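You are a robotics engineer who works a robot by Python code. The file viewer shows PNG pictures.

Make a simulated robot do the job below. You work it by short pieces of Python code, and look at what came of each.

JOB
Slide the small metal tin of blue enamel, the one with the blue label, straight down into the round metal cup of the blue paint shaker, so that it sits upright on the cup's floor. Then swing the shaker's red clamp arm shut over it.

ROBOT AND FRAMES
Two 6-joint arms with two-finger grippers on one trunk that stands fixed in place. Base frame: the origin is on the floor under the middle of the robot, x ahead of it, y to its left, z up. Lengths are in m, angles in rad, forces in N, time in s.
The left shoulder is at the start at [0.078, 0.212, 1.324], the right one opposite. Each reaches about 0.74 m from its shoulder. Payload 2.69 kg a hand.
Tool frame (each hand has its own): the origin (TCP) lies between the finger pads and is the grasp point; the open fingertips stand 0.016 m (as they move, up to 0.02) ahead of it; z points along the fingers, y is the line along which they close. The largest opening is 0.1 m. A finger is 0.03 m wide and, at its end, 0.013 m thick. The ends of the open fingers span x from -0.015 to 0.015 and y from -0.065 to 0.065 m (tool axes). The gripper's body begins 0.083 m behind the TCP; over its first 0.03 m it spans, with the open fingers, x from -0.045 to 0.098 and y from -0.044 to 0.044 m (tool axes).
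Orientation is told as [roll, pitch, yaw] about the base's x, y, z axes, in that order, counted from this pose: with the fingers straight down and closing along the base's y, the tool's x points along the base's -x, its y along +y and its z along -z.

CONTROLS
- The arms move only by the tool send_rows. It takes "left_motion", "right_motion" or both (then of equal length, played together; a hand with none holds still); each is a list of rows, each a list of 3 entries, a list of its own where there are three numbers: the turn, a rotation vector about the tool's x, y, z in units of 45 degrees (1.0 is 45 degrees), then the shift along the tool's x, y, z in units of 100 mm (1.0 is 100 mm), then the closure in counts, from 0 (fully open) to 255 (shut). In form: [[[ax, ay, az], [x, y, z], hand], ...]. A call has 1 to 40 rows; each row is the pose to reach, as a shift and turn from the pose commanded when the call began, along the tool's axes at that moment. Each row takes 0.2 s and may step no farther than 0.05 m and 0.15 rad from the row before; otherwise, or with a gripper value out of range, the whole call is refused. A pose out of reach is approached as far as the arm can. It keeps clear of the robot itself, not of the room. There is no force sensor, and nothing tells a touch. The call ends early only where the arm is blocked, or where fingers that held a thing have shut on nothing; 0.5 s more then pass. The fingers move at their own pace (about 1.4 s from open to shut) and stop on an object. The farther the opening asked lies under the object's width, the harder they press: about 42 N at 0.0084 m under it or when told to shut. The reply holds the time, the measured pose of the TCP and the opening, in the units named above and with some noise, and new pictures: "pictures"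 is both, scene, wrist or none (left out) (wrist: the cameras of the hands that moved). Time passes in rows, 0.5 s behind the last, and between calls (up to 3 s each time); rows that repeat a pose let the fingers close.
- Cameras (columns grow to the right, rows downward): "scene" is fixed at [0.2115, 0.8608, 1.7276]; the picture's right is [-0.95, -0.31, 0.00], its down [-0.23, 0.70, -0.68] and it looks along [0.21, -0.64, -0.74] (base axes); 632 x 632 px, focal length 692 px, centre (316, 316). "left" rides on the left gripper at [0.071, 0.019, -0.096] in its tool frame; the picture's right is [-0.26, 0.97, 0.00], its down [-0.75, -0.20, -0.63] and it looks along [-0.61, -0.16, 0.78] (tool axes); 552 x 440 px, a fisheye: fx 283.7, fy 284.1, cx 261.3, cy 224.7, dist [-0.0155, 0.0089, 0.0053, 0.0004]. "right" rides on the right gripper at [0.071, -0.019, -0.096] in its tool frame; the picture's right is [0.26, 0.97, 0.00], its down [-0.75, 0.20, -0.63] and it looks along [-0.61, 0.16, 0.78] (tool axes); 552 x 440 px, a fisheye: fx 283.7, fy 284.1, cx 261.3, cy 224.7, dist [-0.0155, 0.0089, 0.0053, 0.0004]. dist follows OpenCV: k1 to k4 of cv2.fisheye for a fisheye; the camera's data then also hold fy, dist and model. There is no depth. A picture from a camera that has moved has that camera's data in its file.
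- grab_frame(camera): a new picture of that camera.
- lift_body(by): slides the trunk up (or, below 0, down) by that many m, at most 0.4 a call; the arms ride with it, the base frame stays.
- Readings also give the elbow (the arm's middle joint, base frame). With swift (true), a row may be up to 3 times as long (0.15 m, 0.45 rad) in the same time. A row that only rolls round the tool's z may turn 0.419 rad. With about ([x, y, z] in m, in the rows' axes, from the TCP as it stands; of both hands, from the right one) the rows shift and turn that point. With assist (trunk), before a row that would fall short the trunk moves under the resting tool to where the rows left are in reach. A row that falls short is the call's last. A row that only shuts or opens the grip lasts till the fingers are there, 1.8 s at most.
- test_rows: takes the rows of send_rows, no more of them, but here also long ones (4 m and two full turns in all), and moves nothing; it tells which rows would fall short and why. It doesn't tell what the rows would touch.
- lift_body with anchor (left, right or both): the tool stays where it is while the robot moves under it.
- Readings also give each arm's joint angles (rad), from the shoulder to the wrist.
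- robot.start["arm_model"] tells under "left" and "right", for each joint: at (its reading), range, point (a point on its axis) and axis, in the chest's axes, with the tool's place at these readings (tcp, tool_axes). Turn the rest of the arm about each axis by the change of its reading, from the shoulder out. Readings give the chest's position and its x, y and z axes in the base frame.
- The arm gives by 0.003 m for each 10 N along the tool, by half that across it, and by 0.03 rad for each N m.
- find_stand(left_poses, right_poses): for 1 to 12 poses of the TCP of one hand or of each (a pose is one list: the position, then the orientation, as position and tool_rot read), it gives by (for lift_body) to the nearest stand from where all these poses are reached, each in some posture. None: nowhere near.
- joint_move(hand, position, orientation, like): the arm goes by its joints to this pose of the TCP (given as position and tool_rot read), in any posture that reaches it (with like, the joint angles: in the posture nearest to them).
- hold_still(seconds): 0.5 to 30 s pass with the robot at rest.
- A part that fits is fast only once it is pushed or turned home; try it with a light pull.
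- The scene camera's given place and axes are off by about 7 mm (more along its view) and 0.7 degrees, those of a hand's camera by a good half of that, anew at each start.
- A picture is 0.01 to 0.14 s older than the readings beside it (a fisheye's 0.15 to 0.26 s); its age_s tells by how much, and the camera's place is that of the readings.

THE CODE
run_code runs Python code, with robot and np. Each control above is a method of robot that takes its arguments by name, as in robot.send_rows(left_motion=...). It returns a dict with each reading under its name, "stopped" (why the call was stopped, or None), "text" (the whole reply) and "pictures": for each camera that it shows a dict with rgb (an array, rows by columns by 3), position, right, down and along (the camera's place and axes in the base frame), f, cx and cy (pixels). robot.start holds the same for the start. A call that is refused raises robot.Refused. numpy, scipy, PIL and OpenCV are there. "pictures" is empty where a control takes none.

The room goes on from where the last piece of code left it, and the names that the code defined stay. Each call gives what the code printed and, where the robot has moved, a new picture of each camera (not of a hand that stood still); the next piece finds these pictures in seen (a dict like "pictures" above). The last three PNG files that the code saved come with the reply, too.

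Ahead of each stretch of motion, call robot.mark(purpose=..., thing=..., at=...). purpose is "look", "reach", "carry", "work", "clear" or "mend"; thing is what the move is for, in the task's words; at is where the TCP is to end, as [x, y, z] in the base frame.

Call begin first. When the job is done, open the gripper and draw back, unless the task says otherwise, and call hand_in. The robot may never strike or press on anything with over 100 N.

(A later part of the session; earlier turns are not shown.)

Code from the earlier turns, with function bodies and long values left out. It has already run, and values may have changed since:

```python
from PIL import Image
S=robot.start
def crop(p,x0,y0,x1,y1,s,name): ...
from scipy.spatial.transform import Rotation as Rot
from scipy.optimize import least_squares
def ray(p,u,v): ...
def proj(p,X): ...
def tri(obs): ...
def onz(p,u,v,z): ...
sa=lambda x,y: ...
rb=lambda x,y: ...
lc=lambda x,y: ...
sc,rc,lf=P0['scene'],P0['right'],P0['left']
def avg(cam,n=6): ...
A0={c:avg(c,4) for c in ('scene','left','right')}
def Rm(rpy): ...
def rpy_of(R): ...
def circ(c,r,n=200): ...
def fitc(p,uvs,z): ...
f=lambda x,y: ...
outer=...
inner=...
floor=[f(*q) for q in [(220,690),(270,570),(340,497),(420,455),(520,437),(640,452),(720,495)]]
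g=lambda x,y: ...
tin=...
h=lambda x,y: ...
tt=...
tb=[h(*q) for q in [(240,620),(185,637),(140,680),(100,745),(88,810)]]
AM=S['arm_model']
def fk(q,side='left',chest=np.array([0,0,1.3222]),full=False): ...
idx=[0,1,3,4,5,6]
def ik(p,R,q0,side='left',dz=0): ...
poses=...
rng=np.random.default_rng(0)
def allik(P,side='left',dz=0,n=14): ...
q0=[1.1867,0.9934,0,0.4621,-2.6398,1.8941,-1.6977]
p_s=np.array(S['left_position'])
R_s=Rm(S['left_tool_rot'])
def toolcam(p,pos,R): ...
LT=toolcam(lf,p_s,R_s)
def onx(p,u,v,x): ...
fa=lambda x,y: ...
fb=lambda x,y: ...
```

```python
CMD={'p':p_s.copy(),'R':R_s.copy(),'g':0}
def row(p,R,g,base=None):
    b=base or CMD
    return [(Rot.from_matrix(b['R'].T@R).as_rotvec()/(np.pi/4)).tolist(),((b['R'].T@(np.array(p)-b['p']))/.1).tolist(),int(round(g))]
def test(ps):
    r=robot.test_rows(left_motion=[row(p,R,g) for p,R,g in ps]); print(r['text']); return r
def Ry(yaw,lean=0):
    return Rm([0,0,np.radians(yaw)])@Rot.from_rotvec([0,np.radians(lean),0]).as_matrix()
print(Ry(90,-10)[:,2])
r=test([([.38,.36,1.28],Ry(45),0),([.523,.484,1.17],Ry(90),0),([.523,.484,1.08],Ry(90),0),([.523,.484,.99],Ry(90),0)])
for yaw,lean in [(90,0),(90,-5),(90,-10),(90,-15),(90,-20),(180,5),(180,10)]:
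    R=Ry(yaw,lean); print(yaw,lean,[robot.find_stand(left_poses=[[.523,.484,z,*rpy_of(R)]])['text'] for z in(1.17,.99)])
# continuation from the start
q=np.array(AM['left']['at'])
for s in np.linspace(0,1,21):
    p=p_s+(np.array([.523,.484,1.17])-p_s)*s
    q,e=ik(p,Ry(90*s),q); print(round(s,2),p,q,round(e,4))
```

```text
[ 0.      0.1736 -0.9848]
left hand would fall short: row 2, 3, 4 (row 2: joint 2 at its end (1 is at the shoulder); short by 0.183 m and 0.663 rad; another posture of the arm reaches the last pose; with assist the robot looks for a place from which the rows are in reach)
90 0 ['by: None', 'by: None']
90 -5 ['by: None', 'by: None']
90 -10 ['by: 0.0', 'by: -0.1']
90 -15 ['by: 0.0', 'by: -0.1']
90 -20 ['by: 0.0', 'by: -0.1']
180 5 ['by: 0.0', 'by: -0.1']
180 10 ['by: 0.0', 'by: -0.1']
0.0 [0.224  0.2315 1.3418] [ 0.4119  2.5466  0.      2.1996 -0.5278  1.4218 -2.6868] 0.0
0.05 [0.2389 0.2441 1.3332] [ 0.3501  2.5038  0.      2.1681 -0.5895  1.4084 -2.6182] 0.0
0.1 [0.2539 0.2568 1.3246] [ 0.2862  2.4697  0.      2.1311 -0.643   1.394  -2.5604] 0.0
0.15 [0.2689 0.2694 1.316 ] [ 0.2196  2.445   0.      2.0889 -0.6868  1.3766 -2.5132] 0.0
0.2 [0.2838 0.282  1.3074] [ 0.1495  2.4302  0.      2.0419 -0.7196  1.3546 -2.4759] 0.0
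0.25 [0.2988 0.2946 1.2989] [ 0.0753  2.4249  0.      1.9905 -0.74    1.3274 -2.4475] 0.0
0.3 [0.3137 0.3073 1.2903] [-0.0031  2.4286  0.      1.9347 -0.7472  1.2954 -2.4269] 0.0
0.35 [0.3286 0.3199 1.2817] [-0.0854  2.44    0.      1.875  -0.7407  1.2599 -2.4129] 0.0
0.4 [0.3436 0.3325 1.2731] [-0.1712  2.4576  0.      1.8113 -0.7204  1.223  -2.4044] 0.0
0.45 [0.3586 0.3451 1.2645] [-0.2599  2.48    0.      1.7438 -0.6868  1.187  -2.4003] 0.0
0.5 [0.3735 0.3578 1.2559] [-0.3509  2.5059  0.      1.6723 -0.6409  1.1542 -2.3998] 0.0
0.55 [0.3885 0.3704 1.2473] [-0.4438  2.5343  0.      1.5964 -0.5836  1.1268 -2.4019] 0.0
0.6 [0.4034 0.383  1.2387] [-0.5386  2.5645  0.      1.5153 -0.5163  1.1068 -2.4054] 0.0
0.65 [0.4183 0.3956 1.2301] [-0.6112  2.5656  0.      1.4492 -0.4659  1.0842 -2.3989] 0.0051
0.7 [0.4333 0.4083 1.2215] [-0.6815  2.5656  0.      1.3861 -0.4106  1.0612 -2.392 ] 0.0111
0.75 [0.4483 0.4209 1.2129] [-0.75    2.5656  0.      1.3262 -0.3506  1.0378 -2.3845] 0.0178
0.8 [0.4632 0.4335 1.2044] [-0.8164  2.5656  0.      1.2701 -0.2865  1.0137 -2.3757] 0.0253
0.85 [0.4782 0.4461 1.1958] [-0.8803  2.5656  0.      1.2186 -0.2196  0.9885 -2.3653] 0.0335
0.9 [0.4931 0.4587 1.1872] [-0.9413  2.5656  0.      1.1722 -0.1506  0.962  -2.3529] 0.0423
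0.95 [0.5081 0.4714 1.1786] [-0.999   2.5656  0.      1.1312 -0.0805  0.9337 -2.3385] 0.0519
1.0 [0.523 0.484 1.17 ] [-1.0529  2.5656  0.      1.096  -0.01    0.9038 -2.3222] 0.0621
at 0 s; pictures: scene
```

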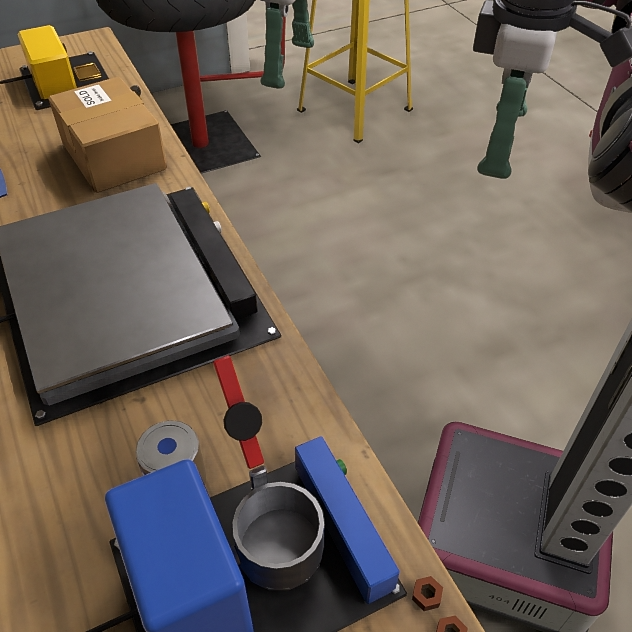

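```python
U=np.array([.695,-.719,0]); W=np.array([.719,.695,0]); Z=np.array([0,0,1.])
Hh=np.array([.395,.498,1.023])
def jac_min(q):
    p0,R0_=fk(q); J=[]
    for i in idx:
        qq=q.copy(); qq[i]+=1e-5; p,R=fk(qq); J.append(np.r_[p-p0,.2*Rot.from_matrix(R@R0_.T).as_rotvec()]/1e-5)
    return np.linalg.svd(np.array(J))[1][-1], np.sign(np.linalg.det(np.array(J)))
def sim(path,dz,q):
    for n,p,R in path:
        q,e=ik(np.array(p),R,q,dz=dz); print('  ',n,np.array(p),q[idx],round(e,4),np.round(jac_min(q),3))
for lean in (-12,):
  for dz in (0,-.04):
    print('lean',lean,'dz',dz)
    R=Ry(90,lean)
    path=[('hover',[.53,.484,1.19],R),('mid',[.53,.484,1.07],R),('grasp',[.523,.484,.99],R),('lift',[.523,.484,1.12],R),('lift',[.50,.50,1.19],R),('over',[.44,.53,1.2],R),('over',[.38,.54,1.2],R),('cup',[.357,.5375,1.17],R),('cup',[.357,.5375,1.09],R),('in',[.357,.5375,1.01],R),('up',[.357,.5375,1.12],R)]
    for a in (51,70,90,120,150,180):
        path.append((a,Hh+.125*(np.cos(np.radians(a))*U+np.sin(np.radians(a))*Z),Ry(134)))
    sim(path,dz,np.array(q0))
```

```text
lean -12 dz 0
   hover [0.53  0.484 1.19 ] [ 1.1237  0.9463  0.7316 -2.7742  1.9658 -2.0371] 0.0 [ 0.048 -1.   ]
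   mid [0.53  0.484 1.07 ] [ 0.9088  0.8547  0.6986 -2.7263  1.7146 -1.978 ] 0.0 [ 0.047 -1.   ]
   grasp [0.523 0.484 0.99 ] [ 0.8353  0.7797  0.5519 -2.741   1.4887 -1.9861] 0.0 [ 0.036 -1.   ]
   lift [0.523 0.484 1.12 ] [ 0.9394  0.9141  0.8109 -2.6961  1.8628 -1.9702] 0.0 [ 0.055 -1.   ]
   lift [0.5  0.5  1.19] [ 1.0019  1.0347  0.875  -2.6412  2.0071 -2.0163] 0.0039 [ 0.058 -1.   ]
   over [0.44 0.53 1.2 ] [ 0.7489  1.2586  1.1099 -2.3073  2.0071 -1.9351] 0.0088 [ 0.062 -1.   ]
   over [0.38 0.54 1.2 ] [ 0.4915  1.4656  1.2806 -2.0008  1.9555 -1.8214] 0.0 [ 0.051 -1.   ]
   cup [0.357  0.5375 1.17  ] [ 0.2528  1.5576  1.3873 -1.8322  1.7788 -1.7305] 0.0 [ 0.043 -1.   ]
   cup [0.357  0.5375 1.09  ] [ 0.1522  1.4037  1.4002 -1.9652  1.6583 -1.7161] 0.0 [ 0.058 -1.   ]
   in [0.357  0.5375 1.01  ] [ 0.116   1.2134  1.3334 -2.1472  1.5576 -1.7601] 0.0 [ 0.074 -1.   ]
   up [0.357  0.5375 1.12  ] [ 0.1794  1.4689  1.4042 -1.9049  1.6967 -1.7142] 0.0 [ 0.051 -1.   ]
   51 [0.4497 0.4414 1.1201] [ 0.6377  1.0678  1.221  -2.1804  1.9993 -0.9357] 0.0 [ 0.074 -1.   ]
   70 [0.4247 0.4673 1.1405] [ 0.5795  1.193   1.2378 -2.057   1.9888 -0.9576] 0.0 [ 0.068 -1.   ]
   90 [0.395 0.498 1.148] [ 0.4611  1.3293  1.2343 -1.915   1.917  -1.0075] 0.0 [ 0.06 -1.  ]
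   120 [0.3516 0.5429 1.1313] [ 0.1922  1.4905  1.1921 -1.7085  1.7137 -1.1269] 0.0 [ 0.046 -1.   ]
   150 [0.3198 0.5758 1.0855] [-0.0137  1.5011  1.1204 -1.6278  1.5289 -1.2565] 0.0 [ 0.045 -1.   ]
   180 [0.3081 0.5879 1.023 ] [-0.0267  1.3635  1.0317 -1.7362  1.4432 -1.3419] 0.0 [ 0.055 -1.   ]
lean -12 dz -0.04
   hover [0.53  0.484 1.19 ] [ 1.2458  0.9605  0.6565 -2.8419  2.0071 -2.089 ] 0.0013 [ 0.042 -1.   ]
   mid [0.53  0.484 1.07 ] [ 0.9604  0.8914  0.743  -2.7243  1.8135 -1.9847] 0.0 [ 0.05 -1.  ]
   grasp [0.523 0.484 0.99 ] [ 0.837   0.8253  0.6883 -2.7153  1.6301 -1.9652] 0.0 [ 0.047 -1.   ]
   lift [0.523 0.484 1.12 ] [ 1.0167  0.9443  0.8124 -2.713   1.9435 -1.993 ] 0.0 [ 0.055 -1.   ]
   lift [0.5  0.5  1.19] [ 1.1892  1.0336  0.6782 -2.7652  2.0071 -2.124 ] 0.0156 [ 0.043 -1.   ]
   over [0.44 0.53 1.2 ] [ 0.7817  1.3259  1.1225 -2.2393  2.0071 -1.9375] 0.0234 [ 0.058 -1.   ]
   over [0.38 0.54 1.2 ] [ 0.5657  1.5189  1.2617 -1.9748  2.0071 -1.8463] 0.0062 [ 0.047 -1.   ]
   cup [0.357  0.5375 1.17  ] [ 0.3517  1.5988  1.3537 -1.8187  1.8753 -1.7617] 0.0 [ 0.039 -1.   ]
   cup [0.357  0.5375 1.09  ] [ 0.1908  1.489   1.4031 -1.887   1.7108 -1.7155] 0.0 [ 0.049 -1.   ]
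   in [0.357  0.5375 1.01  ] [ 0.1285  1.3101  1.3774 -2.0546  1.6099 -1.7315] 0.0 [ 0.066 -1.   ]
   up [0.357  0.5375 1.12  ] [ 0.2344  1.5426  1.3929 -1.8428  1.7596 -1.7252] 0.0 [ 0.044 -1.   ]
   51 [0.4497 0.4414 1.1201] [ 0.6621  1.1426  1.2528 -2.0852  2.0071 -0.9056] 0.0123 [ 0.071 -1.   ]
   70 [0.4247 0.4673 1.1405] [ 0.6133  1.2659  1.2583 -1.9758  2.0071 -0.9347] 0.0099 [ 0.064 -1.   ]
   90 [0.395 0.498 1.148] [ 0.5534  1.3698  1.2135 -1.906   2.0071 -1.0136] 0.0005 [ 0.056 -1.   ]
   120 [0.3516 0.5429 1.1313] [ 0.2576  1.5519  1.1752 -1.6756  1.7939 -1.1313] 0.0 [ 0.041 -1.   ]
   150 [0.3198 0.5758 1.0855] [-0.0228  1.6024  1.127  -1.5328  1.5649 -1.2531] 0.0 [ 0.034 -1.   ]
   180 [0.3081 0.5879 1.023 ] [-0.0578  1.4705  1.0755 -1.6323  1.475  -1.315 ] 0.0 [ 0.047 -1.   ]
at 0 s; pictures: none, as the robot has not moved
```

```python
lo=np.array(AM['left']['range'])[idx,0]; hi=np.array(AM['left']['range'])[idx,1]
def marg(path,dz,q):
    out=[]
    for p,R in path:
        q,e=ik(np.array(p),R,q,dz=dz); m=min((q[idx]-lo).min(),(hi-q[idx]).min()) if e<1e-4 else -e*10
        out.append((m,q[3]))
    return np.array(out)
for yaw,lean,y2 in [(90,-12,90),(90,-15,90),(90,-15,60),(90,-15,120),(80,-12,80),(100,-15,100),(180,8,180),(180,8,90),(180,12,180)]:
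    for dz in (0,.03,.05):
        ys=lambda s:Ry(yaw+(y2-yaw)*s,lean)
        path=[([.53,.484,1.17],ys(0)),([.523,.484,.99],ys(0)),([.523,.484,1.12],ys(0)),([.50,.50,1.185],ys(.15)),([.45,.53,1.195],ys(.5)),([.40,.545,1.19],ys(.8)),([.357,.5375,1.15],ys(1)),([.357,.5375,1.01],ys(1))]
        o=marg(path,dz,np.array(q0)); print(yaw,lean,y2,dz,np.round(o[:,0],3),'elbow min',round(o[:,1].min(),2))
for P in [[.523,.484,.99,*rpy_of(Ry(90,-12))],[.45,.53,1.195,*rpy_of(Ry(90,-12))],[.523,.484,.99,0,0,1.57]]:
    for dz in(0,.05): print(P[:3],dz,allik(P,dz=dz,n=20))
```

```text
90 -12 90 0 [ 0.074  0.121  0.144 -0.021 -0.068  0.031  0.265  0.45 ] elbow min 0.55
90 -12 90 0.03 [0.129 0.094 0.167 0.047 0.026 0.1   0.31  0.495] elbow min 0.36
90 -12 90 0.05 [ 0.136 -0.022  0.163  0.088  0.069  0.143  0.336  0.529] elbow min 0.12
90 -15 90 0 [ 0.057  0.073  0.124 -0.046 -0.079  0.029  0.259  0.437] elbow min 0.63
90 -15 90 0.03 [0.09  0.047 0.123 0.034 0.019 0.097 0.302 0.482] elbow min 0.47
90 -15 90 0.05 [0.095 0.021 0.118 0.075 0.061 0.139 0.326 0.517] elbow min 0.25
90 -15 60 0 [ 0.057  0.073  0.124 -0.024  0.022  0.197  0.626  0.649] elbow min 0.63
90 -15 60 0.03 [0.09  0.047 0.123 0.046 0.087 0.265 0.615 0.678] elbow min 0.47
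90 -15 60 0.05 [0.095 0.021 0.118 0.087 0.13  0.305 0.613 0.672] elbow min 0.25
90 -15 120 0 [ 0.057  0.073  0.124 -0.063 -0.187 -0.147  0.025  0.274] elbow min 0.63
90 -15 120 0.03 [ 0.09   0.047  0.123  0.025 -0.069 -0.051  0.082  0.332] elbow min 0.47
90 -15 120 0.05 [0.095 0.021 0.118 0.065 0.006 0.01  0.118 0.375] elbow min 0.25
80 -12 80 0 [ 0.082  0.163  0.158  0.009 -0.007  0.083  0.348  0.504] elbow min 0.63
80 -12 80 0.03 [0.139 0.139 0.212 0.067 0.061 0.153 0.386 0.545] elbow min 0.49
80 -12 80 0.05 [0.181 0.12  0.207 0.109 0.104 0.195 0.408 0.577] elbow min 0.31
100 -15 100 0 [ 0.014  0.028  0.072 -0.078 -0.152 -0.041  0.168  0.375] elbow min 0.5
100 -15 100 0.03 [ 0.034 -0.01   0.074  0.015 -0.037  0.037  0.217  0.425] elbow min 0.27
100 -15 100 0.05 [ 0.042 -0.054  0.071  0.055  0.023  0.08   0.246  0.463] elbow min 0.18
180 8 180 0 [0.172 0.456 0.257 0.111 0.107 0.216 0.576 0.664] elbow min 0.52
180 8 180 0.03 [0.232 0.315 0.325 0.173 0.176 0.29  0.593 0.693] elbow min 0.35
180 8 180 0.05 [ 0.274 -0.005  0.373  0.216  0.222  0.334  0.604  0.717] elbow min 0.05
180 8 90 0 [0.172 0.456 0.257 0.112 0.056 0.032 0.175 0.412] elbow min 0.52
180 8 90 0.03 [0.232 0.315 0.325 0.173 0.122 0.104 0.235 0.462] elbow min 0.35
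180 8 90 0.05 [ 0.274 -0.005  0.373  0.215  0.166  0.149  0.27   0.498] elbow min 0.05
180 12 180 0 [ 0.212  0.531  0.307  0.17   0.193  0.347 -0.014  0.78 ] elbow min 0.65
180 12 180 0.03 [0.274 0.492 0.374 0.234 0.264 0.419 0.797 0.799] elbow min 0.53
180 12 180 0.05 [0.317 0.371 0.421 0.278 0.31  0.46  0.778 0.817] elbow min 0.41
[0.523, 0.484, 0.99] 0 ([array([ 0.8353,  0.7797,  0.    ,  0.5519, -2.741 ,  1.4887, -1.9861]), array([ 0.8045,  0.5644,  0.    ,  0.7718,  0.2712, -1.6108,  1.3852])], np.float64(4.2115337205656186e-13))
[0.523, 0.484, 0.99] 0.05 ([array([ 0.9142,  0.5141,  0.    ,  0.3501,  0.2277, -1.2984,  1.3352])], np.float64(2.703401105858937e-12))
[0.45, 0.53, 1.195] 0 ([], np.float64(0.006842574024108432))
[0.45, 0.53, 1.195] 0.05 ([array([ 0.7045,  1.1611,  0.    ,  1.067 , -2.3939,  1.9384, -1.938 ])], np.float64(1.8348745622464854e-13))
[0.523, 0.484, 0.99] 0 ([], np.float64(0.0006878707121525148))
[0.523, 0.484, 0.99] 0.05 ([], np.float64(0.01148729846022315))
at 0 s; pictures: none, as the robot has not moved
```

```python
from scipy.spatial import cKDTree
def boxpts(x,y,z,s=.004):
    g=[np.linspace(a,b,max(2,int(abs(b-a)/s)+1)) for a,b in(x,y,z)]
    G=np.array(np.meshgrid(*g)).reshape(3,-1).T
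    m=np.zeros(len(G),bool)
    for i,(a,b) in enumerate((x,y,z)): m|=np.isclose(G[:,i],a)|np.isclose(G[:,i],b)
    return G[m]
def handpts(w=.1):
    P=[boxpts((-.024,.024),(-.044,.044),(-.122,-.083)),boxpts((-.045,-.024),(-.018,.018),(-.125,-.083)),boxpts((.058,.098),(.002,.04),(-.128,-.087)),boxpts((.03,.07),(.003,.025),(-.135,-.11))]
    t=np.linspace(0,2*np.pi,60)
    for z in np.arange(-.24,-.12,.005): P.append(np.c_[.036*np.cos(t),.036*np.sin(t),np.full(60,z)])
    for z in np.arange(-.08,.02,.003):
        s=(z+.076)/.086; yo=.045+(w/2+.015-.045)*s; hx=.015 if z>-.005 else .01
        for sg in(-1,1):
            for x in np.linspace(-hx,hx,7): P.append(np.array([[x,sg*yo,z],[x,sg*(yo-.014),z]]))
    return np.vstack(P)
C=np.array([.357,.5375,.993]); T=np.array([.5222,.4857,.992])
def armpts(ang,H=None):
    H=np.array([.3937,.4975,1.023]) if H is None else H
    a=np.cos(ang)*U+np.sin(ang)*Z; n=-np.sin(ang)*U+np.cos(ang)*Z
    B=boxpts((0,.142),(-.009,.009),(-.003,.003),.003); t=np.linspace(0,2*np.pi,40)
    B=np.vstack([B]+[np.c_[.064+.02*np.cos(t),.02*np.sin(t),np.full(40,h)] for h in(.003,.009)])
    return H+B@np.array([a,W,n])
HOUS=C*[1,1,0]+boxpts((-.078,.078),(.066,.163),(.91,1.076))@np.array([U,W,Z])
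tA=cKDTree(armpts(np.radians(51))); tH=cKDTree(HOUS)
def clear(p,R,w=.1):
    X=handpts(w)@R.T+p; return tA.query(X)[0].min(),tH.query(X)[0].min()
for yaw in(150,160,170,180,190,200):
    for lean in(6,8):
        R=Ry(yaw,lean); c=np.array([clear(T+[0,0,h],R) for h in np.arange(0,.2,.02)])
        q,e=ik(T,R,q0)
        print(yaw,lean,np.round(c[:,0]*1000),'hous',round(c[:,1].min()*1000),'elbow',round(q[3],2),round(e,4))
```

```text
150 6 [23. 23. 24. 24. 24. 21. 19. 14. 14. 24.] hous 17 elbow 0.22 0.0
150 8 [22. 22. 23. 24. 23. 21. 19. 14. 15. 24.] hous 14 elbow 0.3 0.0
160 6 [21. 20. 20. 21. 27. 27. 27. 23. 25. 33.] hous 18 elbow 0.32 0.0
160 8 [19. 18. 19. 20. 26. 26. 26. 23. 26. 33.] hous 15 elbow 0.4 0.0
170 6 [23. 18. 20. 21. 28. 35. 37. 34. 36. 42.] hous 20 elbow 0.39 0.0
170 8 [20. 16. 17. 19. 26. 34. 36. 34. 37. 42.] hous 17 elbow 0.47 0.0
180 6 [21. 22. 24. 25. 31. 44. 46. 43. 45. 50.] hous 17 elbow 0.44 0.0
180 8 [18. 18. 20. 23. 30. 42. 45. 43. 46. 50.] hous 17 elbow 0.52 0.0
190 6 [18. 17. 19. 21. 26. 41. 54. 52. 54. 59.] hous 11 elbow 0.47 0.0
190 8 [14. 14. 16. 18. 23. 38. 53. 51. 55. 59.] hous 12 elbow 0.56 0.0
200 6 [19. 15. 17. 19. 25. 40. 58. 60. 63. 68.] hous 8 elbow 0.5 0.0
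200 8 [16. 11. 13. 16. 21. 37. 55. 60. 64. 68.] hous 8 elbow 0.59 0.0
at 0 s; pictures: none, as the robot has not moved
```

```python
RG=Ry(180,8)
hov=np.array([.525,.483,1.19])
qh,e=ik(hov,RG,q0); print(qh,e,rpy_of(RG))
qs=np.array(AM['left']['at'])
for s in np.linspace(0,1,11):
    p,R,J=fk(qs+(qh-qs)*s,full=True); print(round(s,1),p,R[:,2],np.round(clear(p,R),3),J[3])
print(robot.find_stand(left_poses=[[*hov,*rpy_of(RG)]])['text'])
```

```text
[ 1.0329  1.0492  0.      0.7281 -2.4226  1.8879 -0.4339] 3.5270171727813397e-13 [0.     0.1396 3.1416]
0.0 [0.2236 0.2315 1.3416] [ 0.0002  0.0002 -1.    ] [0.309 0.402] [0.0304 0.3743 1.5579]
0.1 [0.2679 0.2683 1.365 ] [ 0.1932  0.0031 -0.9812] [0.29 0.38] [0.0369 0.4076 1.5323]
0.2 [0.3095 0.3095 1.3873] [ 0.3581  0.0076 -0.9337] [0.277 0.362] [0.0492 0.436  1.5039]
0.3 [0.3474 0.3547 1.4039] [ 0.4827  0.0202 -0.8756] [0.266 0.343] [0.0669 0.4586 1.4739]
0.4 [0.3816 0.4015 1.4102] [ 0.5616  0.0411 -0.8264] [0.249 0.321] [0.0897 0.4748 1.4435]
0.5 [0.4129 0.4461 1.4025] [ 0.5946  0.0641 -0.8015] [0.225 0.293] [0.117  0.484  1.4139]
0.6 [0.4422 0.4834 1.3797] [ 0.5837  0.0802 -0.808 ] [0.198 0.259] [0.1477 0.486  1.3861]
0.7 [0.4695 0.5084 1.3428] [ 0.5313  0.0809 -0.8433] [0.164 0.222] [0.1808 0.4805 1.3611]
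0.8 [0.4939 0.5173 1.2953] [ 0.4385  0.0631 -0.8965] [0.122 0.187] [0.2149 0.4677 1.3395]
0.9 [0.5132 0.5084 1.2425] [ 0.3066  0.0317 -0.9513] [0.083 0.151] [0.2488 0.4479 1.3219]
1.0 [0.525 0.483 1.19 ] [ 0.1392 -0.     -0.9903] [0.062 0.096] [0.2811 0.4214 1.3086]
by: 0.0
at 0 s; pictures: scene
```

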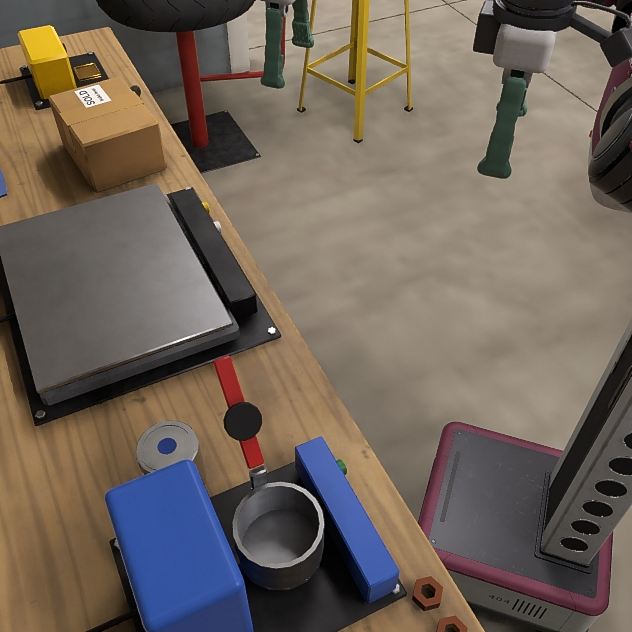

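```python
robot.mark(purpose='reach',thing='small metal tin of blue enamel',at=[.522,.486,.992])
r=robot.joint_move(hand='left',position=hov.tolist(),orientation=rpy_of(RG).tolist(),like=qh.tolist())
print(r['text'])
CMD={'p':hov.copy(),'R':RG.copy(),'g':0}
R1=r
```

```text
time: 3.1
left_position: [0.5249, 0.4839, 1.1898]
left_tool_rot: [0.001, 0.141, -3.136]
left_gripper_width: 0.0998
left_joint angles: [1.026, 1.049, 0.0, 0.735, -2.419, 1.887, -0.428]
left_elbow: [0.2801, 0.4228, 1.3078]
right_position: [0.5244, 0.0539, 1.2824]
right_tool_rot: [0.001, 0.0, 0.001]
right_gripper_width: 0.0997
right_joint angles: [1.862, -0.005, 0.0, 0.232, -2.737, 1.96, -2.667]
right_elbow: [0.3451, -0.0925, 1.422]
trunk travel left (down, up): [-0.88, 0.06]
chest position: [0.0003, 0.0008, 1.3227]
chest axes: [[1.0, -0.0001, -0.0002], [0.0001, 1.0, -0.0002], [0.0002, 0.0002, 1.0]]
at 3 s; pictures: scene, left
```

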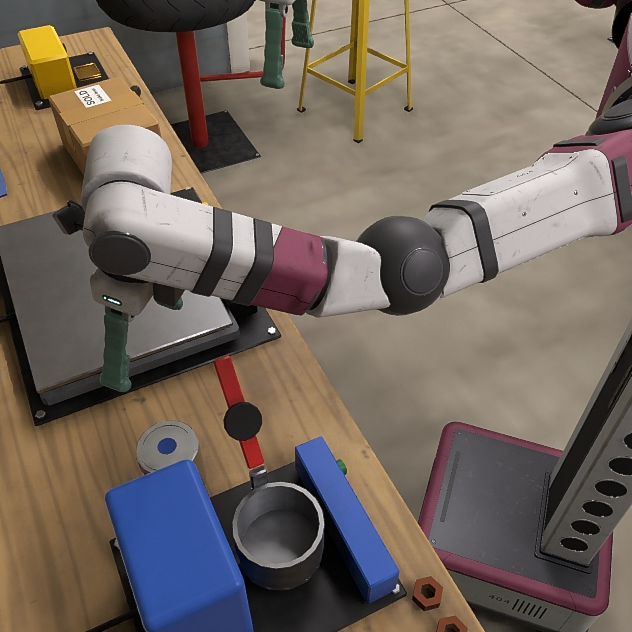

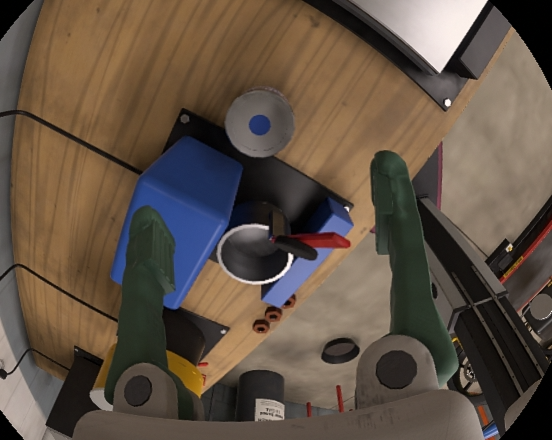

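```python
A1={c:avg(c,3) for c in ('scene','left')}
crop(A1['left'],170,70,370,320,5,'a.png')
crop(A1['left'],205,190,365,300,8,'b.png')
crop(A0['left'],390,75,480,235,8,'c.png')
```

```text
at 3 s; pictures: a.png, b.png, c.png
```

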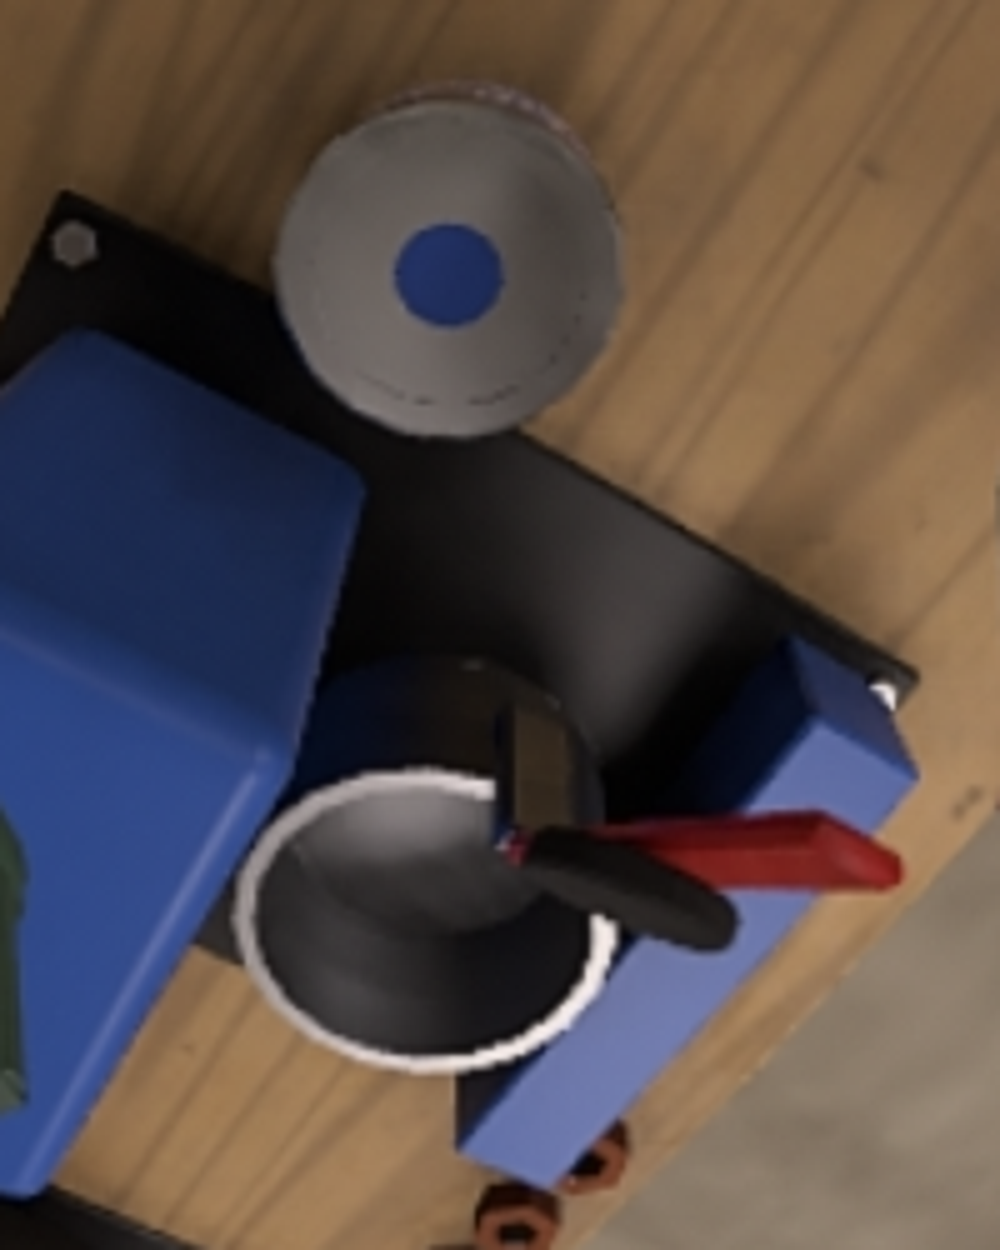

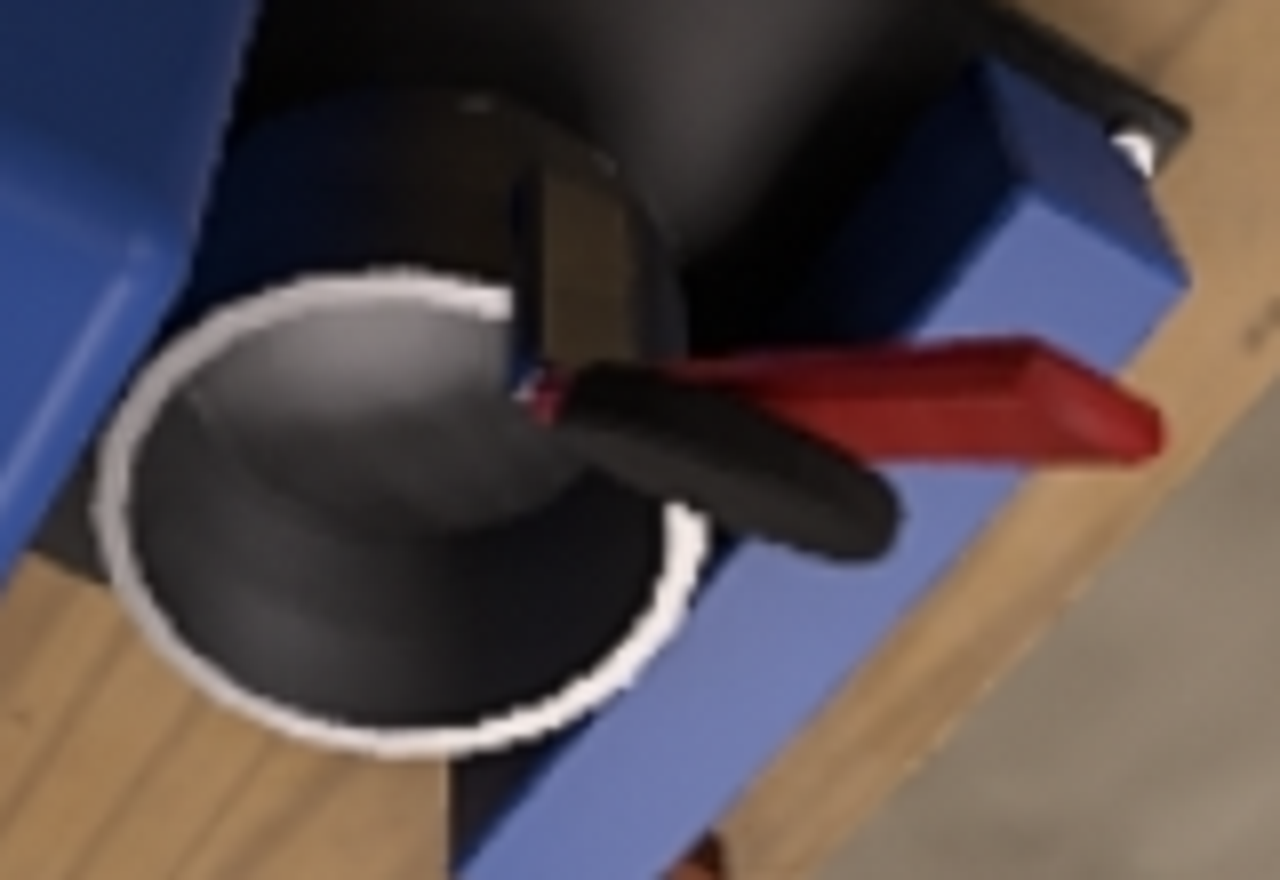

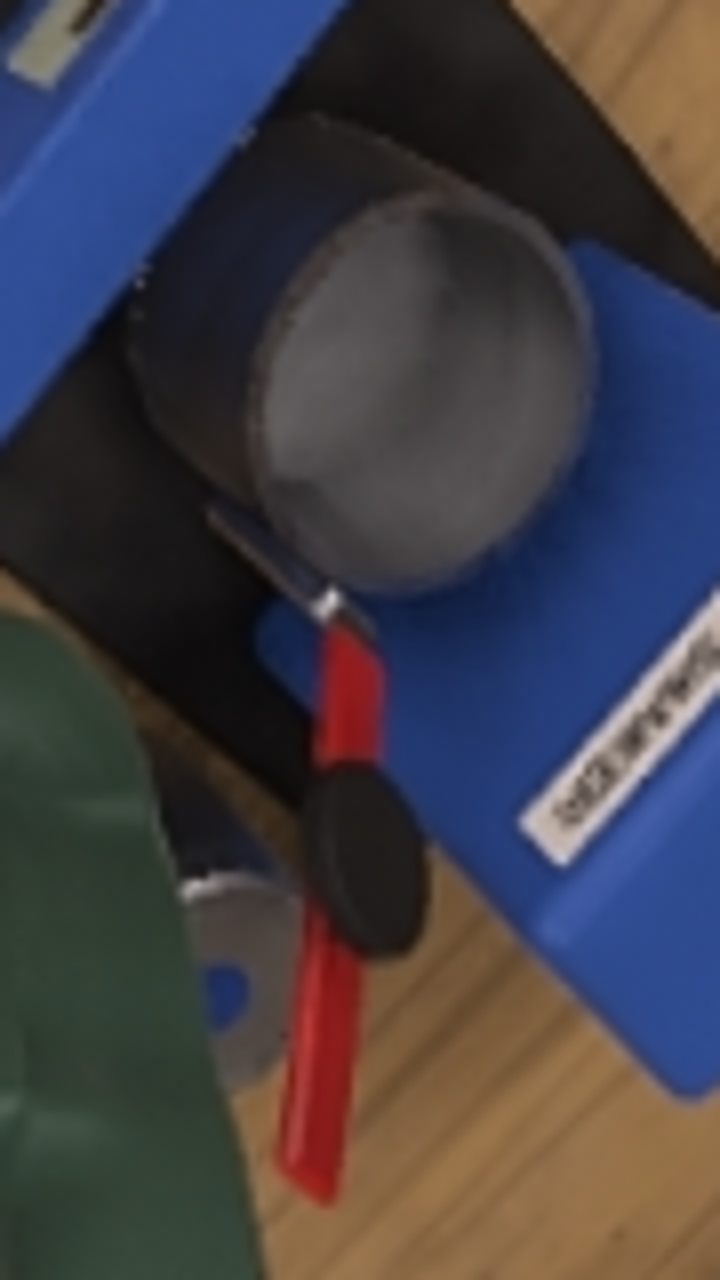

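```python
def mosaic(items,name,h=14,s=9,cols=4):
    n=len(items); rows=(n+cols-1)//cols; M=Image.new('RGB',(cols*2*h*s,rows*2*h*s))
    for i,(p,u,v) in enumerate(items):
        im=Image.fromarray(p['rgb']).crop((u-h,v-h,u+h,v+h)).resize((2*h*s,2*h*s),Image.BICUBIC)
        im=Image.fromarray((255*(np.array(im)/255.)**.7).astype(np.uint8))
        M.paste(im,((i%cols)*2*h*s,(i//cols)*2*h*s))
    M.save(name)
    def conv(x,y):
        i=int(y//(2*h*s))*cols+int(x//(2*h*s)); p,u,v=items[i]
        return (u-h+(x%(2*h*s))/s-.5,v-h+(y%(2*h*s))/s-.5)
    return conv
s0,l0,r0,l1=A0['scene'],A0['left'],A0['right'],A1['left']
m1=mosaic([(s0,274,332),(l0,286,194),(r0,357,86),(l1,447,104),
 (s0,234,324),(l0,306,221),(r0,371,126),(l1,440,68),
 (s0,428,593),(l0,413,26),(l1,273,315),(l1,261,327),
 (s0,365,453),(l0,342,93),(l1,363,230),(l0,427,12)],'a.png')
m2=mosaic([(s0,40,394),(l0,384,260),(r0,262,290),(l0,309,323),
 (s0,155,186),(l0,237,305),(r0,188,218),(s0,95,97),
 (s0,360,139),(l0,65,257),(s0,409,110),(l0,57,226),
 (s0,301,110),(l0,27,221),(s0,138,399),(l1,344,103)],'b.png')
```

```text
at 3 s; pictures: a.png, b.png
```

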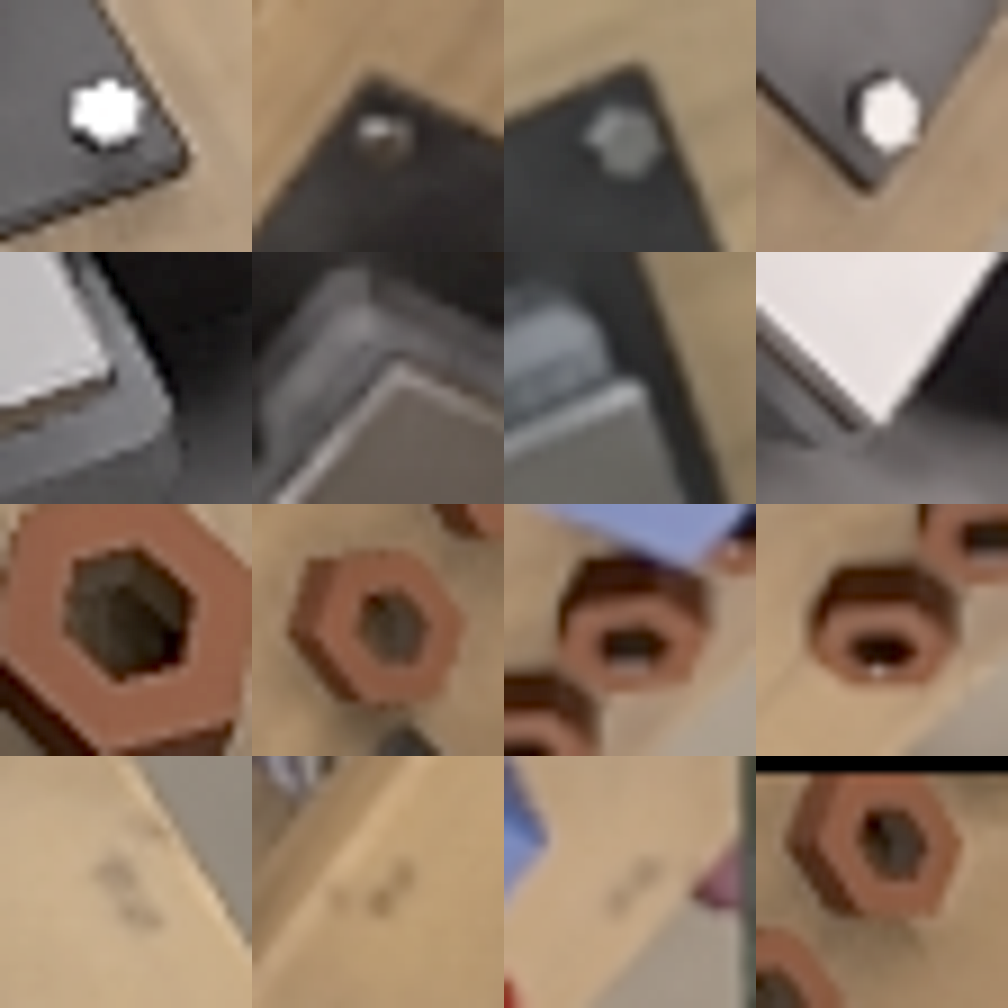

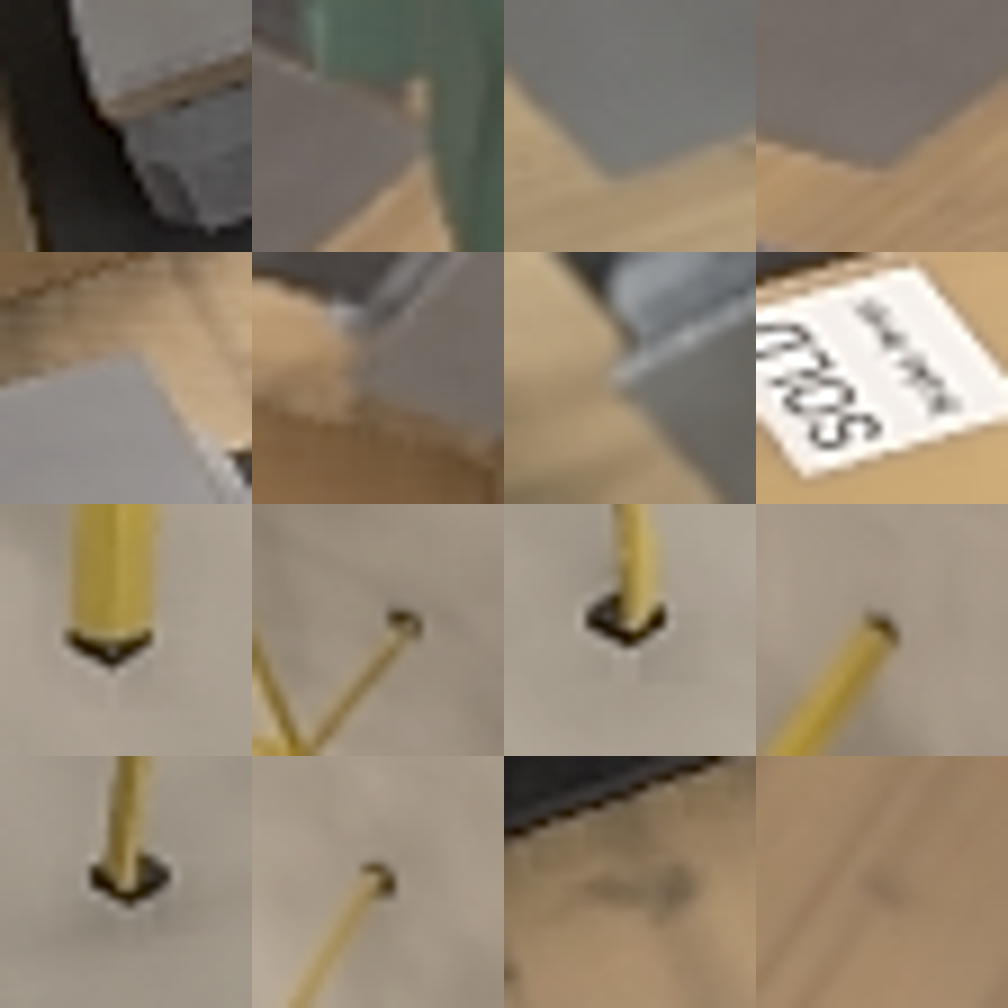

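```python
V={'s0':(s0,'s'),'l0':(l0,'l'),'r0':(r0,'r'),'l1':(l1,'l')}
la=lambda x,y:(170+x/5-.5,70+y/5-.5)
lb=lambda x,y:(205+x/8-.5,190+y/8-.5)
l0c=lambda x,y:(390+x/8-.5,75+y/8-.5)
F={
'sbolt':{'s0':m1(106,112),'l0':m1(387,140),'r0':m1(625,143),'l1':m1(889,114)},
'scorner':{'s0':m1(113,368),'l0':m1(401,368),'r0':m1(638,383),'l1':m1(880,429)},
'nut1':{'s0':m1(128,616),'l0':m1(392,628),'l1':m1(633,648)},
'nut2':{'l0':m1(892,843),'l1':m1(882,651)},
'knot':{'s0':m1(130,895),'l0':m1(393,891),'l1':m1(635,886)},
'sc2':{'s0':m2(100,108),'l0':m2(432,141)},
'sc3':{'r0':m2(614,185),'l0':m2(884,173)},
'sc4':{'s0':m2(138,347),'l0':m2(345,386),'r0':m2(614,379)},
'tindot':{'s0':g(330,708),'r0':h(410,941),'l1':la(448,274)},
'panelBR':{'s0':sa(720,375),'r0':h(463,194),'l0':lc(220,589),'l1':lb(1028,186)},
'panelFR':{'s0':sa(809,336),'r0':rb(380,212),'l1':lb(1188,286)},
'panelBL':{'s0':sa(980,862),'l0':lc(519,203),'l1':la(461,1153)},
'plateFR':{'r0':rb(240,162),'l0':lc(74,492),'l1':lb(1191,122)},
'armtip':{'s0':g(713,95),'r0':h(907,988),'l0':l0c(307,1180),'l1':lb(1092,402)},
}
CI={
'cup_o':{'s0':outer,'l1':[lb(*q) for q in [(90,505),(120,405),(190,330),(290,279),(400,266),(490,282),(711,540),(690,615),(635,686),(540,738),(400,758),(280,732),(170,665),(110,580)]],
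  'r0':[h(*q) for q in [(915,163),(985,190),(1037,290),(1025,430),(840,205),(775,310),(748,410)]],
  'l0':[l0c(*q) for q in [(247,410),(275,320),(345,228),(440,187),(530,215),(588,310),(590,420),(400,596)]]},
'cup_i':{'s0':inner,'l1':[lb(*q) for q in [(128,500),(160,412),(230,345),(310,314),(400,303),(490,319),(666,540),(645,615),(590,670),(500,714),(400,726),(290,704),(190,640),(142,570)]]},
'cup_f':{'s0':floor,'l1':[lb(*q) for q in [(205,420),(250,480),(330,524),(420,536),(500,522),(560,490)]]},
'tin_t':{'s0':tin,'r0':tt,'l1':[la(*q) for q in [(273,270),(295,195),(350,130),(450,98),(545,128),(603,195),(624,280),(600,350),(530,418),(450,438),(370,418),(300,355)]]},
'tin_b':{'r0':tb},
}
LT=toolcam(l1,np.array(R1['left_position']),Rm(R1['left_tool_rot'])); print(LT['position'],LT['along'])
LT0=toolcam(l0,p_s,R_s)
for k in('position','right','down','along'): LT[k]=(LT[k]+LT0[k])/2
SYM=[(fa(215,905),fb(226,918),.012),(fa(278,312),fb(145,290),.009),(fa(384,440),fb(148,458),-.009)]
def adj(p,d):
    B=np.array([p['right'],p['down'],p['along']]).T; u_,_,v_=np.linalg.svd(B); B=u_@v_
    q=dict(p); q['position']=np.array(p['position'])+B@d[:3]; B=B@Rot.from_rotvec(d[3:]).as_matrix()
    q['right'],q['down'],q['along']=B.T; return q
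def cres(p,uvs,c,r):
    Q=np.array([onz(p,u,v,c[2]) for u,v in uvs]); d=Q-c; n=np.linalg.norm(d,axis=1); N=c+d/n[:,None]*r
    t=np.cross(Z,d/n[:,None]); a=proj(p,N); b=proj(p,N+t*1e-4)-a; b/=np.linalg.norm(b,axis=1)[:,None]
    e=np.array(uvs)-a; return e[:,0]*b[:,1]-e[:,1]*b[:,0]
def BA(verbose=True):
    names=list(F); vs=list(V)
    x0=np.r_[np.zeros(18),[.357,.5375,.993,.052,.0465,.934,.522,.486,.992,.038,.914],np.zeros(6*len(vs)),np.ravel([tri([(V[v][0],uv) for v,uv in F[n].items()])[0] for n in names])]
    def unpack(x):
        D={'s':x[:6],'l':x[6:12],'r':x[12:18]}; E=x[29:29+6*len(vs)].reshape(-1,6)
        return D,E,{v:adj(V[v][0],D[V[v][1]]+E[i]) for i,v in enumerate(vs)},x[18:29],x[29+6*len(vs):].reshape(-1,3)
    def res(x,show=False):
        D,E,cams,G,X=unpack(x)
        o=[D['s']/[.005,.005,.008,.008,.008,.008],D['l']/[.003,.003,.004,.005,.005,.005],D['r']/[.003,.003,.004,.005,.005,.005],(E/([.0004]*3+[.001]*3)).ravel()]
        for n,P in zip(names,X):
            e=np.array([proj(cams[v],P)[0]-uv for v,uv in F[n].items()]); o.append(e.ravel()/.5)
            if show: print(n,P,np.round(e,1).tolist())
        cs={'cup_o':(G[:3],G[3]),'cup_i':(G[:3],G[4]),'cup_f':(np.r_[G[:2],G[5]],G[4]),'tin_t':(G[6:9],G[9]),'tin_b':(np.r_[G[6:8],G[10]],G[9])}
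        for n in CI:
            for v,uv in CI[n].items():
                e=cres(cams[v],uv,*cs[n]); o.append(e/.6)
                if show: print(n,v,np.round(e,1))
        lt=adj(LT,D['l'])
        for a,b,xx in SYM:
            pa=onx(lt,*a,xx); pb=onx(lt,*b,xx); o.append(np.array([pa[1]+pb[1],pa[2]-pb[2]])/[.0015,.0005])
            if show: print(pa,pb)
        return np.concatenate(o)
    s=least_squares(res,x0,loss='soft_l1',f_scale=1.5,x_scale=.003)
    if verbose: res(s.x,True)
    sd=np.sqrt(np.diag(np.linalg.inv(s.jac.T@s.jac)))
    D,E,cams,G,X=unpack(s.x); print(D); print('G',G); print('sd',sd[18:29])
    return D,cams,G,dict(zip(names,X))
D,cams,G,XP=BA()
```

```text
[ 0.0704  0.0208 -0.0947] [-0.6087 -0.1643  0.7762]
sbolt [0.4998 0.2154 0.9105] [[0.3, 0.1], [-0.0, 0.2], [0.0, 0.2], [-0.0, -0.1]]
scorner [0.5477 0.2508 0.9499] [[0.0, -0.4], [-0.1, -0.1], [-0.2, 0.3], [-0.5, 0.4]]
nut1 [0.1808 0.5462 0.9477] [[0.5, 0.2], [13.6, 1.0], [7.3, -0.7]]
nut2 [0.144  0.592  0.9413] [[16.4, -0.3], [1.0, -0.8]]
knot [0.3021 0.3736 0.9003] [[-0.2, 0.1], [-0.2, -0.0], [0.0, 0.2]]
sc2 [0.7545 0.4528 0.9445] [[-0.1, -0.2], [0.1, -0.6]]
sc3 [1.0221 0.1865 0.9489] [[-0.1, -0.4], [0.3, 0.6]]
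sc4 [ 0.8159 -0.0172  0.9492] [[-0.1, 0.0], [-0.1, 0.2], [0.1, -0.1]]
tindot [0.5267 0.4926 0.9863] [[0.0, 0.1], [-0.0, 0.1], [0.1, -0.0]]
panelBR [0.383  0.4276 0.9599] [[-0.5, 0.1], [0.2, -0.3], [-0.1, -0.1], [0.2, 0.1]]
panelFR [0.3564 0.4011 0.9598] [[0.4, 0.3], [0.0, 1.3], [0.4, -0.1]]
panelBL [0.244  0.5664 0.9604] [[0.2, -0.3], [-0.2, -0.1], [-1.0, -0.1]]
plateFR [0.3563 0.3875 0.9038] [[-0.1, 0.0], [-0.4, 0.3], [-0.3, 0.3]]
armtip [0.4605 0.4433 1.1285] [[-0.2, 0.0], [0.5, -2.3], [0.6, 0.3], [0.2, -0.3]]
cup_o s0 [ 0.2 -0.1 -0.  -0.1  0.3 -0.1  0.3 -0.   0.1  0.  -0.4]
cup_o l1 [-0.3  0.2  0.3 -0.2 -0.4 -0.1 -0.8 -0.9 -0.9 -0.5 -0.2  0.2  0.2  0.2]
cup_o r0 [ 0.   0.7  0.  -0.   0.1  0.4  0.3]
cup_o l0 [ 0.4  1.1  0.8  0.1 -0.   0.2 -0.2 -0.1]
cup_i s0 [-0.4 -0.  -1.2 -0.4 -0.1 -0.4 -0.4 -0.3 -0.6 -1.1]
cup_i l1 [0.1 0.4 0.3 0.5 0.2 0.2 0.4 0.  0.6 0.8 0.8 0.8 0.7 0.4]
cup_f s0 [ 0.3  0.2 -0.   0.1  0.3 -0.2 -0.3]
cup_f l1 [ 0.3 -0.5 -0.6 -0.2  0.2  0.8]
tin_t s0 [ 0.4  0.3 -0.4 -0.6 -0.3  0.4 -0.1  0.2  0.2  0.1]
tin_t r0 [-0.7  0.2 -0.  -0.4 -0.4  0.1  0.5 -0.1 -0.5 -0.7]
tin_t l1 [-0.4  0.5 -0.1 -0.6 -0.1  0.6  0.1  0.6  0.1 -0.2 -0.  -0.1]
tin_b r0 [-0.2 -0.2  0.3  0.1 -0.1]
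[ 0.012  -0.0305 -0.0762] [ 0.012   0.0316 -0.0763]
[ 0.009  -0.0427 -0.0224] [ 0.009   0.0423 -0.0219]
[-0.009  -0.0412 -0.0227] [-0.009   0.0418 -0.0247]
{'s': array([ 0.0016, -0.0013, -0.0014, -0.0116, -0.0067, -0.0144]), 'l': array([-0.0014, -0.0002, -0.0002, -0.0028,  0.0005,  0.0031]), 'r': array([ 0.0018,  0.0011,  0.0023, -0.0085,  0.0029,  0.0027])}
G [0.3601 0.5438 0.991  0.0519 0.0459 0.9322 0.5266 0.4925 0.9843 0.0383 0.9044]
sd [0.0008 0.0008 0.0031 0.0003 0.0003 0.0033 0.001  0.0007 0.0032 0.0003 0.0037]
at 3 s; pictures: none, as the robot has not moved
```

```python
F['nut1']={'s0':m1(128,616),'l0':m1(392,628)}
F['nut2']={'l0':m1(892,843),'l1':m1(633,648)}
F['armtip'].pop('r0')
D,cams,G,XP=BA()
```

```text
sbolt [0.5002 0.2147 0.909 ] [[0.4, 0.2], [0.0, 0.2], [0.1, 0.1], [0.1, -0.3]]
scorner [0.5484 0.2502 0.9485] [[0.0, -0.4], [-0.1, -0.1], [-0.1, 0.1], [-0.4, 0.2]]
nut1 [0.1802 0.5345 0.9151] [[0.1, 0.0], [-0.0, 0.2]]
nut2 [0.1445 0.5701 0.9153] [[-0.0, 0.0], [-0.0, 0.0]]
knot [0.3021 0.3737 0.899 ] [[-0.0, 0.0], [0.1, -0.0], [0.1, -0.0]]
sc2 [0.7559 0.4524 0.9433] [[-0.1, -0.2], [0.1, -0.6]]
sc3 [1.0214 0.1847 0.9487] [[-0.1, -0.2], [0.2, 0.3]]
sc4 [ 0.8169 -0.0188  0.9486] [[-0.0, 0.0], [-0.0, 0.1], [0.0, -0.1]]
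tindot [0.5275 0.4927 0.9849] [[-0.1, 0.1], [0.1, 0.0], [0.1, -0.0]]
panelBR [0.3832 0.4278 0.9586] [[-0.4, 0.1], [0.2, -0.5], [0.1, -0.0], [0.2, 0.0]]
panelFR [0.3565 0.4014 0.9587] [[0.5, 0.2], [0.0, 1.2], [0.3, -0.1]]
panelBL [0.2439 0.5671 0.9591] [[0.4, -0.3], [0.2, -0.1], [-0.7, -0.5]]
plateFR [0.3562 0.3876 0.9025] [[-0.1, 0.0], [-0.2, 0.2], [-0.2, 0.2]]
armtip [0.4604 0.4431 1.1268] [[0.1, 0.2], [0.2, 0.1], [0.1, -0.1]]
cup_o s0 [ 0.2 -0.  -0.  -0.   0.4 -0.   0.3  0.   0.2  0.1 -0.3]
cup_o l1 [-0.4  0.1  0.2 -0.3 -0.4 -0.2 -0.8 -0.9 -1.  -0.6 -0.3  0.   0.   0.1]
cup_o r0 [ 0.2  0.8  0.  -0.   0.3  0.4  0.2]
cup_o l0 [ 0.   0.7  0.5 -0.   0.1  0.5  0.2  0.1]
cup_i s0 [-0.3  0.  -1.2 -0.4 -0.1 -0.4 -0.4 -0.3 -0.5 -1. ]
cup_i l1 [-0.   0.4  0.3  0.4  0.1  0.2  0.4  0.   0.6  0.7  0.7  0.7  0.6  0.3]
cup_f s0 [ 0.3  0.2 -0.   0.1  0.3 -0.1 -0.2]
cup_f l1 [ 0.2 -0.6 -0.6 -0.2  0.2  0.8]
tin_t s0 [ 0.5  0.3 -0.4 -0.6 -0.3  0.3 -0.1  0.1  0.3  0.2]
tin_t r0 [-0.5  0.4  0.  -0.4 -0.3  0.1  0.4 -0.2 -0.5 -0.6]
tin_t l1 [-0.5  0.4 -0.1 -0.6 -0.1  0.6  0.2  0.7  0.1 -0.3 -0.1 -0.1]
tin_b r0 [-0.2 -0.1  0.4  0.1 -0.2]
[ 0.012  -0.0313 -0.0753] [ 0.012   0.0324 -0.0753]
[ 0.009  -0.0438 -0.0203] [ 0.009   0.0432 -0.0198]
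[-0.009 -0.042 -0.021] [-0.009   0.0426 -0.023 ]
{'s': array([ 0.0026,  0.0005, -0.0024, -0.0104, -0.0076, -0.0123]), 'l': array([-0.0012, -0.0019, -0.0008, -0.0051, -0.0013,  0.0038]), 'r': array([ 0.0007,  0.0039,  0.0029, -0.0032,  0.002 ,  0.0021])}
G [0.3603 0.5445 0.9899 0.0521 0.0461 0.9312 0.5274 0.4926 0.9829 0.0385 0.9026]
sd [0.0008 0.0008 0.0032 0.0003 0.0003 0.0035 0.001  0.0007 0.0033 0.0002 0.0038]
at 3 s; pictures: none, as the robot has not moved
```

```python
C=G[:3].copy(); T=G[6:9].copy()
U=XP['panelBR']-XP['panelBL']; U[2]=0; U/=np.linalg.norm(U); W=np.cross(Z,U); print(U,W)
B_=np.array([U,W,Z])
def loc(X): return B_@(np.array(X)-C*[1,1,0])
for n,o in {'hinge':[('s0',f(345,125)),('l0',l0c(347,618))],'hingeF':[('s0',f(405,105)),('l0',l0c(326,606)),('r0',h(828,490))],'pad':[('s0',g(861,533)),('l0',l0c(376,858)),('l1',lb(722,482))],
 'hTFR':[('s0',sa(347,425)),('l0',lc(592,862)),('l1',la(272,762))],'hTFL':[('s0',sa(520,856)),('l0',lc(838,572))],'hTBR':[('s0',sa(60,537)),('l0',lc(682,960))],'hBFR':[('l1',la(368,478)),('r0',h(468,622)),('l0',l0c(256,630))]}.items():
    X,e=tri([(cams[v],uv) for v,uv in o]); print(n,X,loc(X),e)
print('tip',loc(XP['armtip']),'tin',loc(T))
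```

```text
[ 0.7071 -0.7071  0.    ] [ 0.7071  0.7071 -0.    ]
hinge [0.3988 0.5048 1.0188] [ 0.0553 -0.0008  1.0188] [[0.3, 0.3], [-0.0, 0.3]]
hingeF [0.3932 0.4988 1.0194] [ 0.0556 -0.009   1.0194] [[-0.7, -0.5], [0.2, -0.3], [-0.1, -0.3]]
pad [0.4227 0.4818 1.0767] [ 0.0885 -0.0001  1.0767] [[0.2, 0.0], [0.1, 0.0], [0.1, -0.2]]
hTFR [0.4623 0.5415 1.066 ] [0.0743 0.07   1.066 ] [[-0.4, -0.8], [0.1, -0.5], [-0.2, -0.2]]
hTFL [0.3584 0.6473 1.0652] [-0.074   0.0714  1.0652] [[0.1, 0.1], [-0.0, 0.1]]
hTBR [0.5269 0.6035 1.064 ] [0.0761 0.1596 1.064 ] [[-0.0, -0.0], [0.0, -0.0]]
hBFR [0.4616 0.5384 0.91  ] [0.0759 0.0674 0.91  ] [[-0.6, 0.5], [0.1, 0.0], [-0.5, 0.1]]
tip [ 0.1425 -0.0009  1.1268] tin [0.1548 0.0815 0.9829]
at 3 s; pictures: none, as the robot has not moved
```

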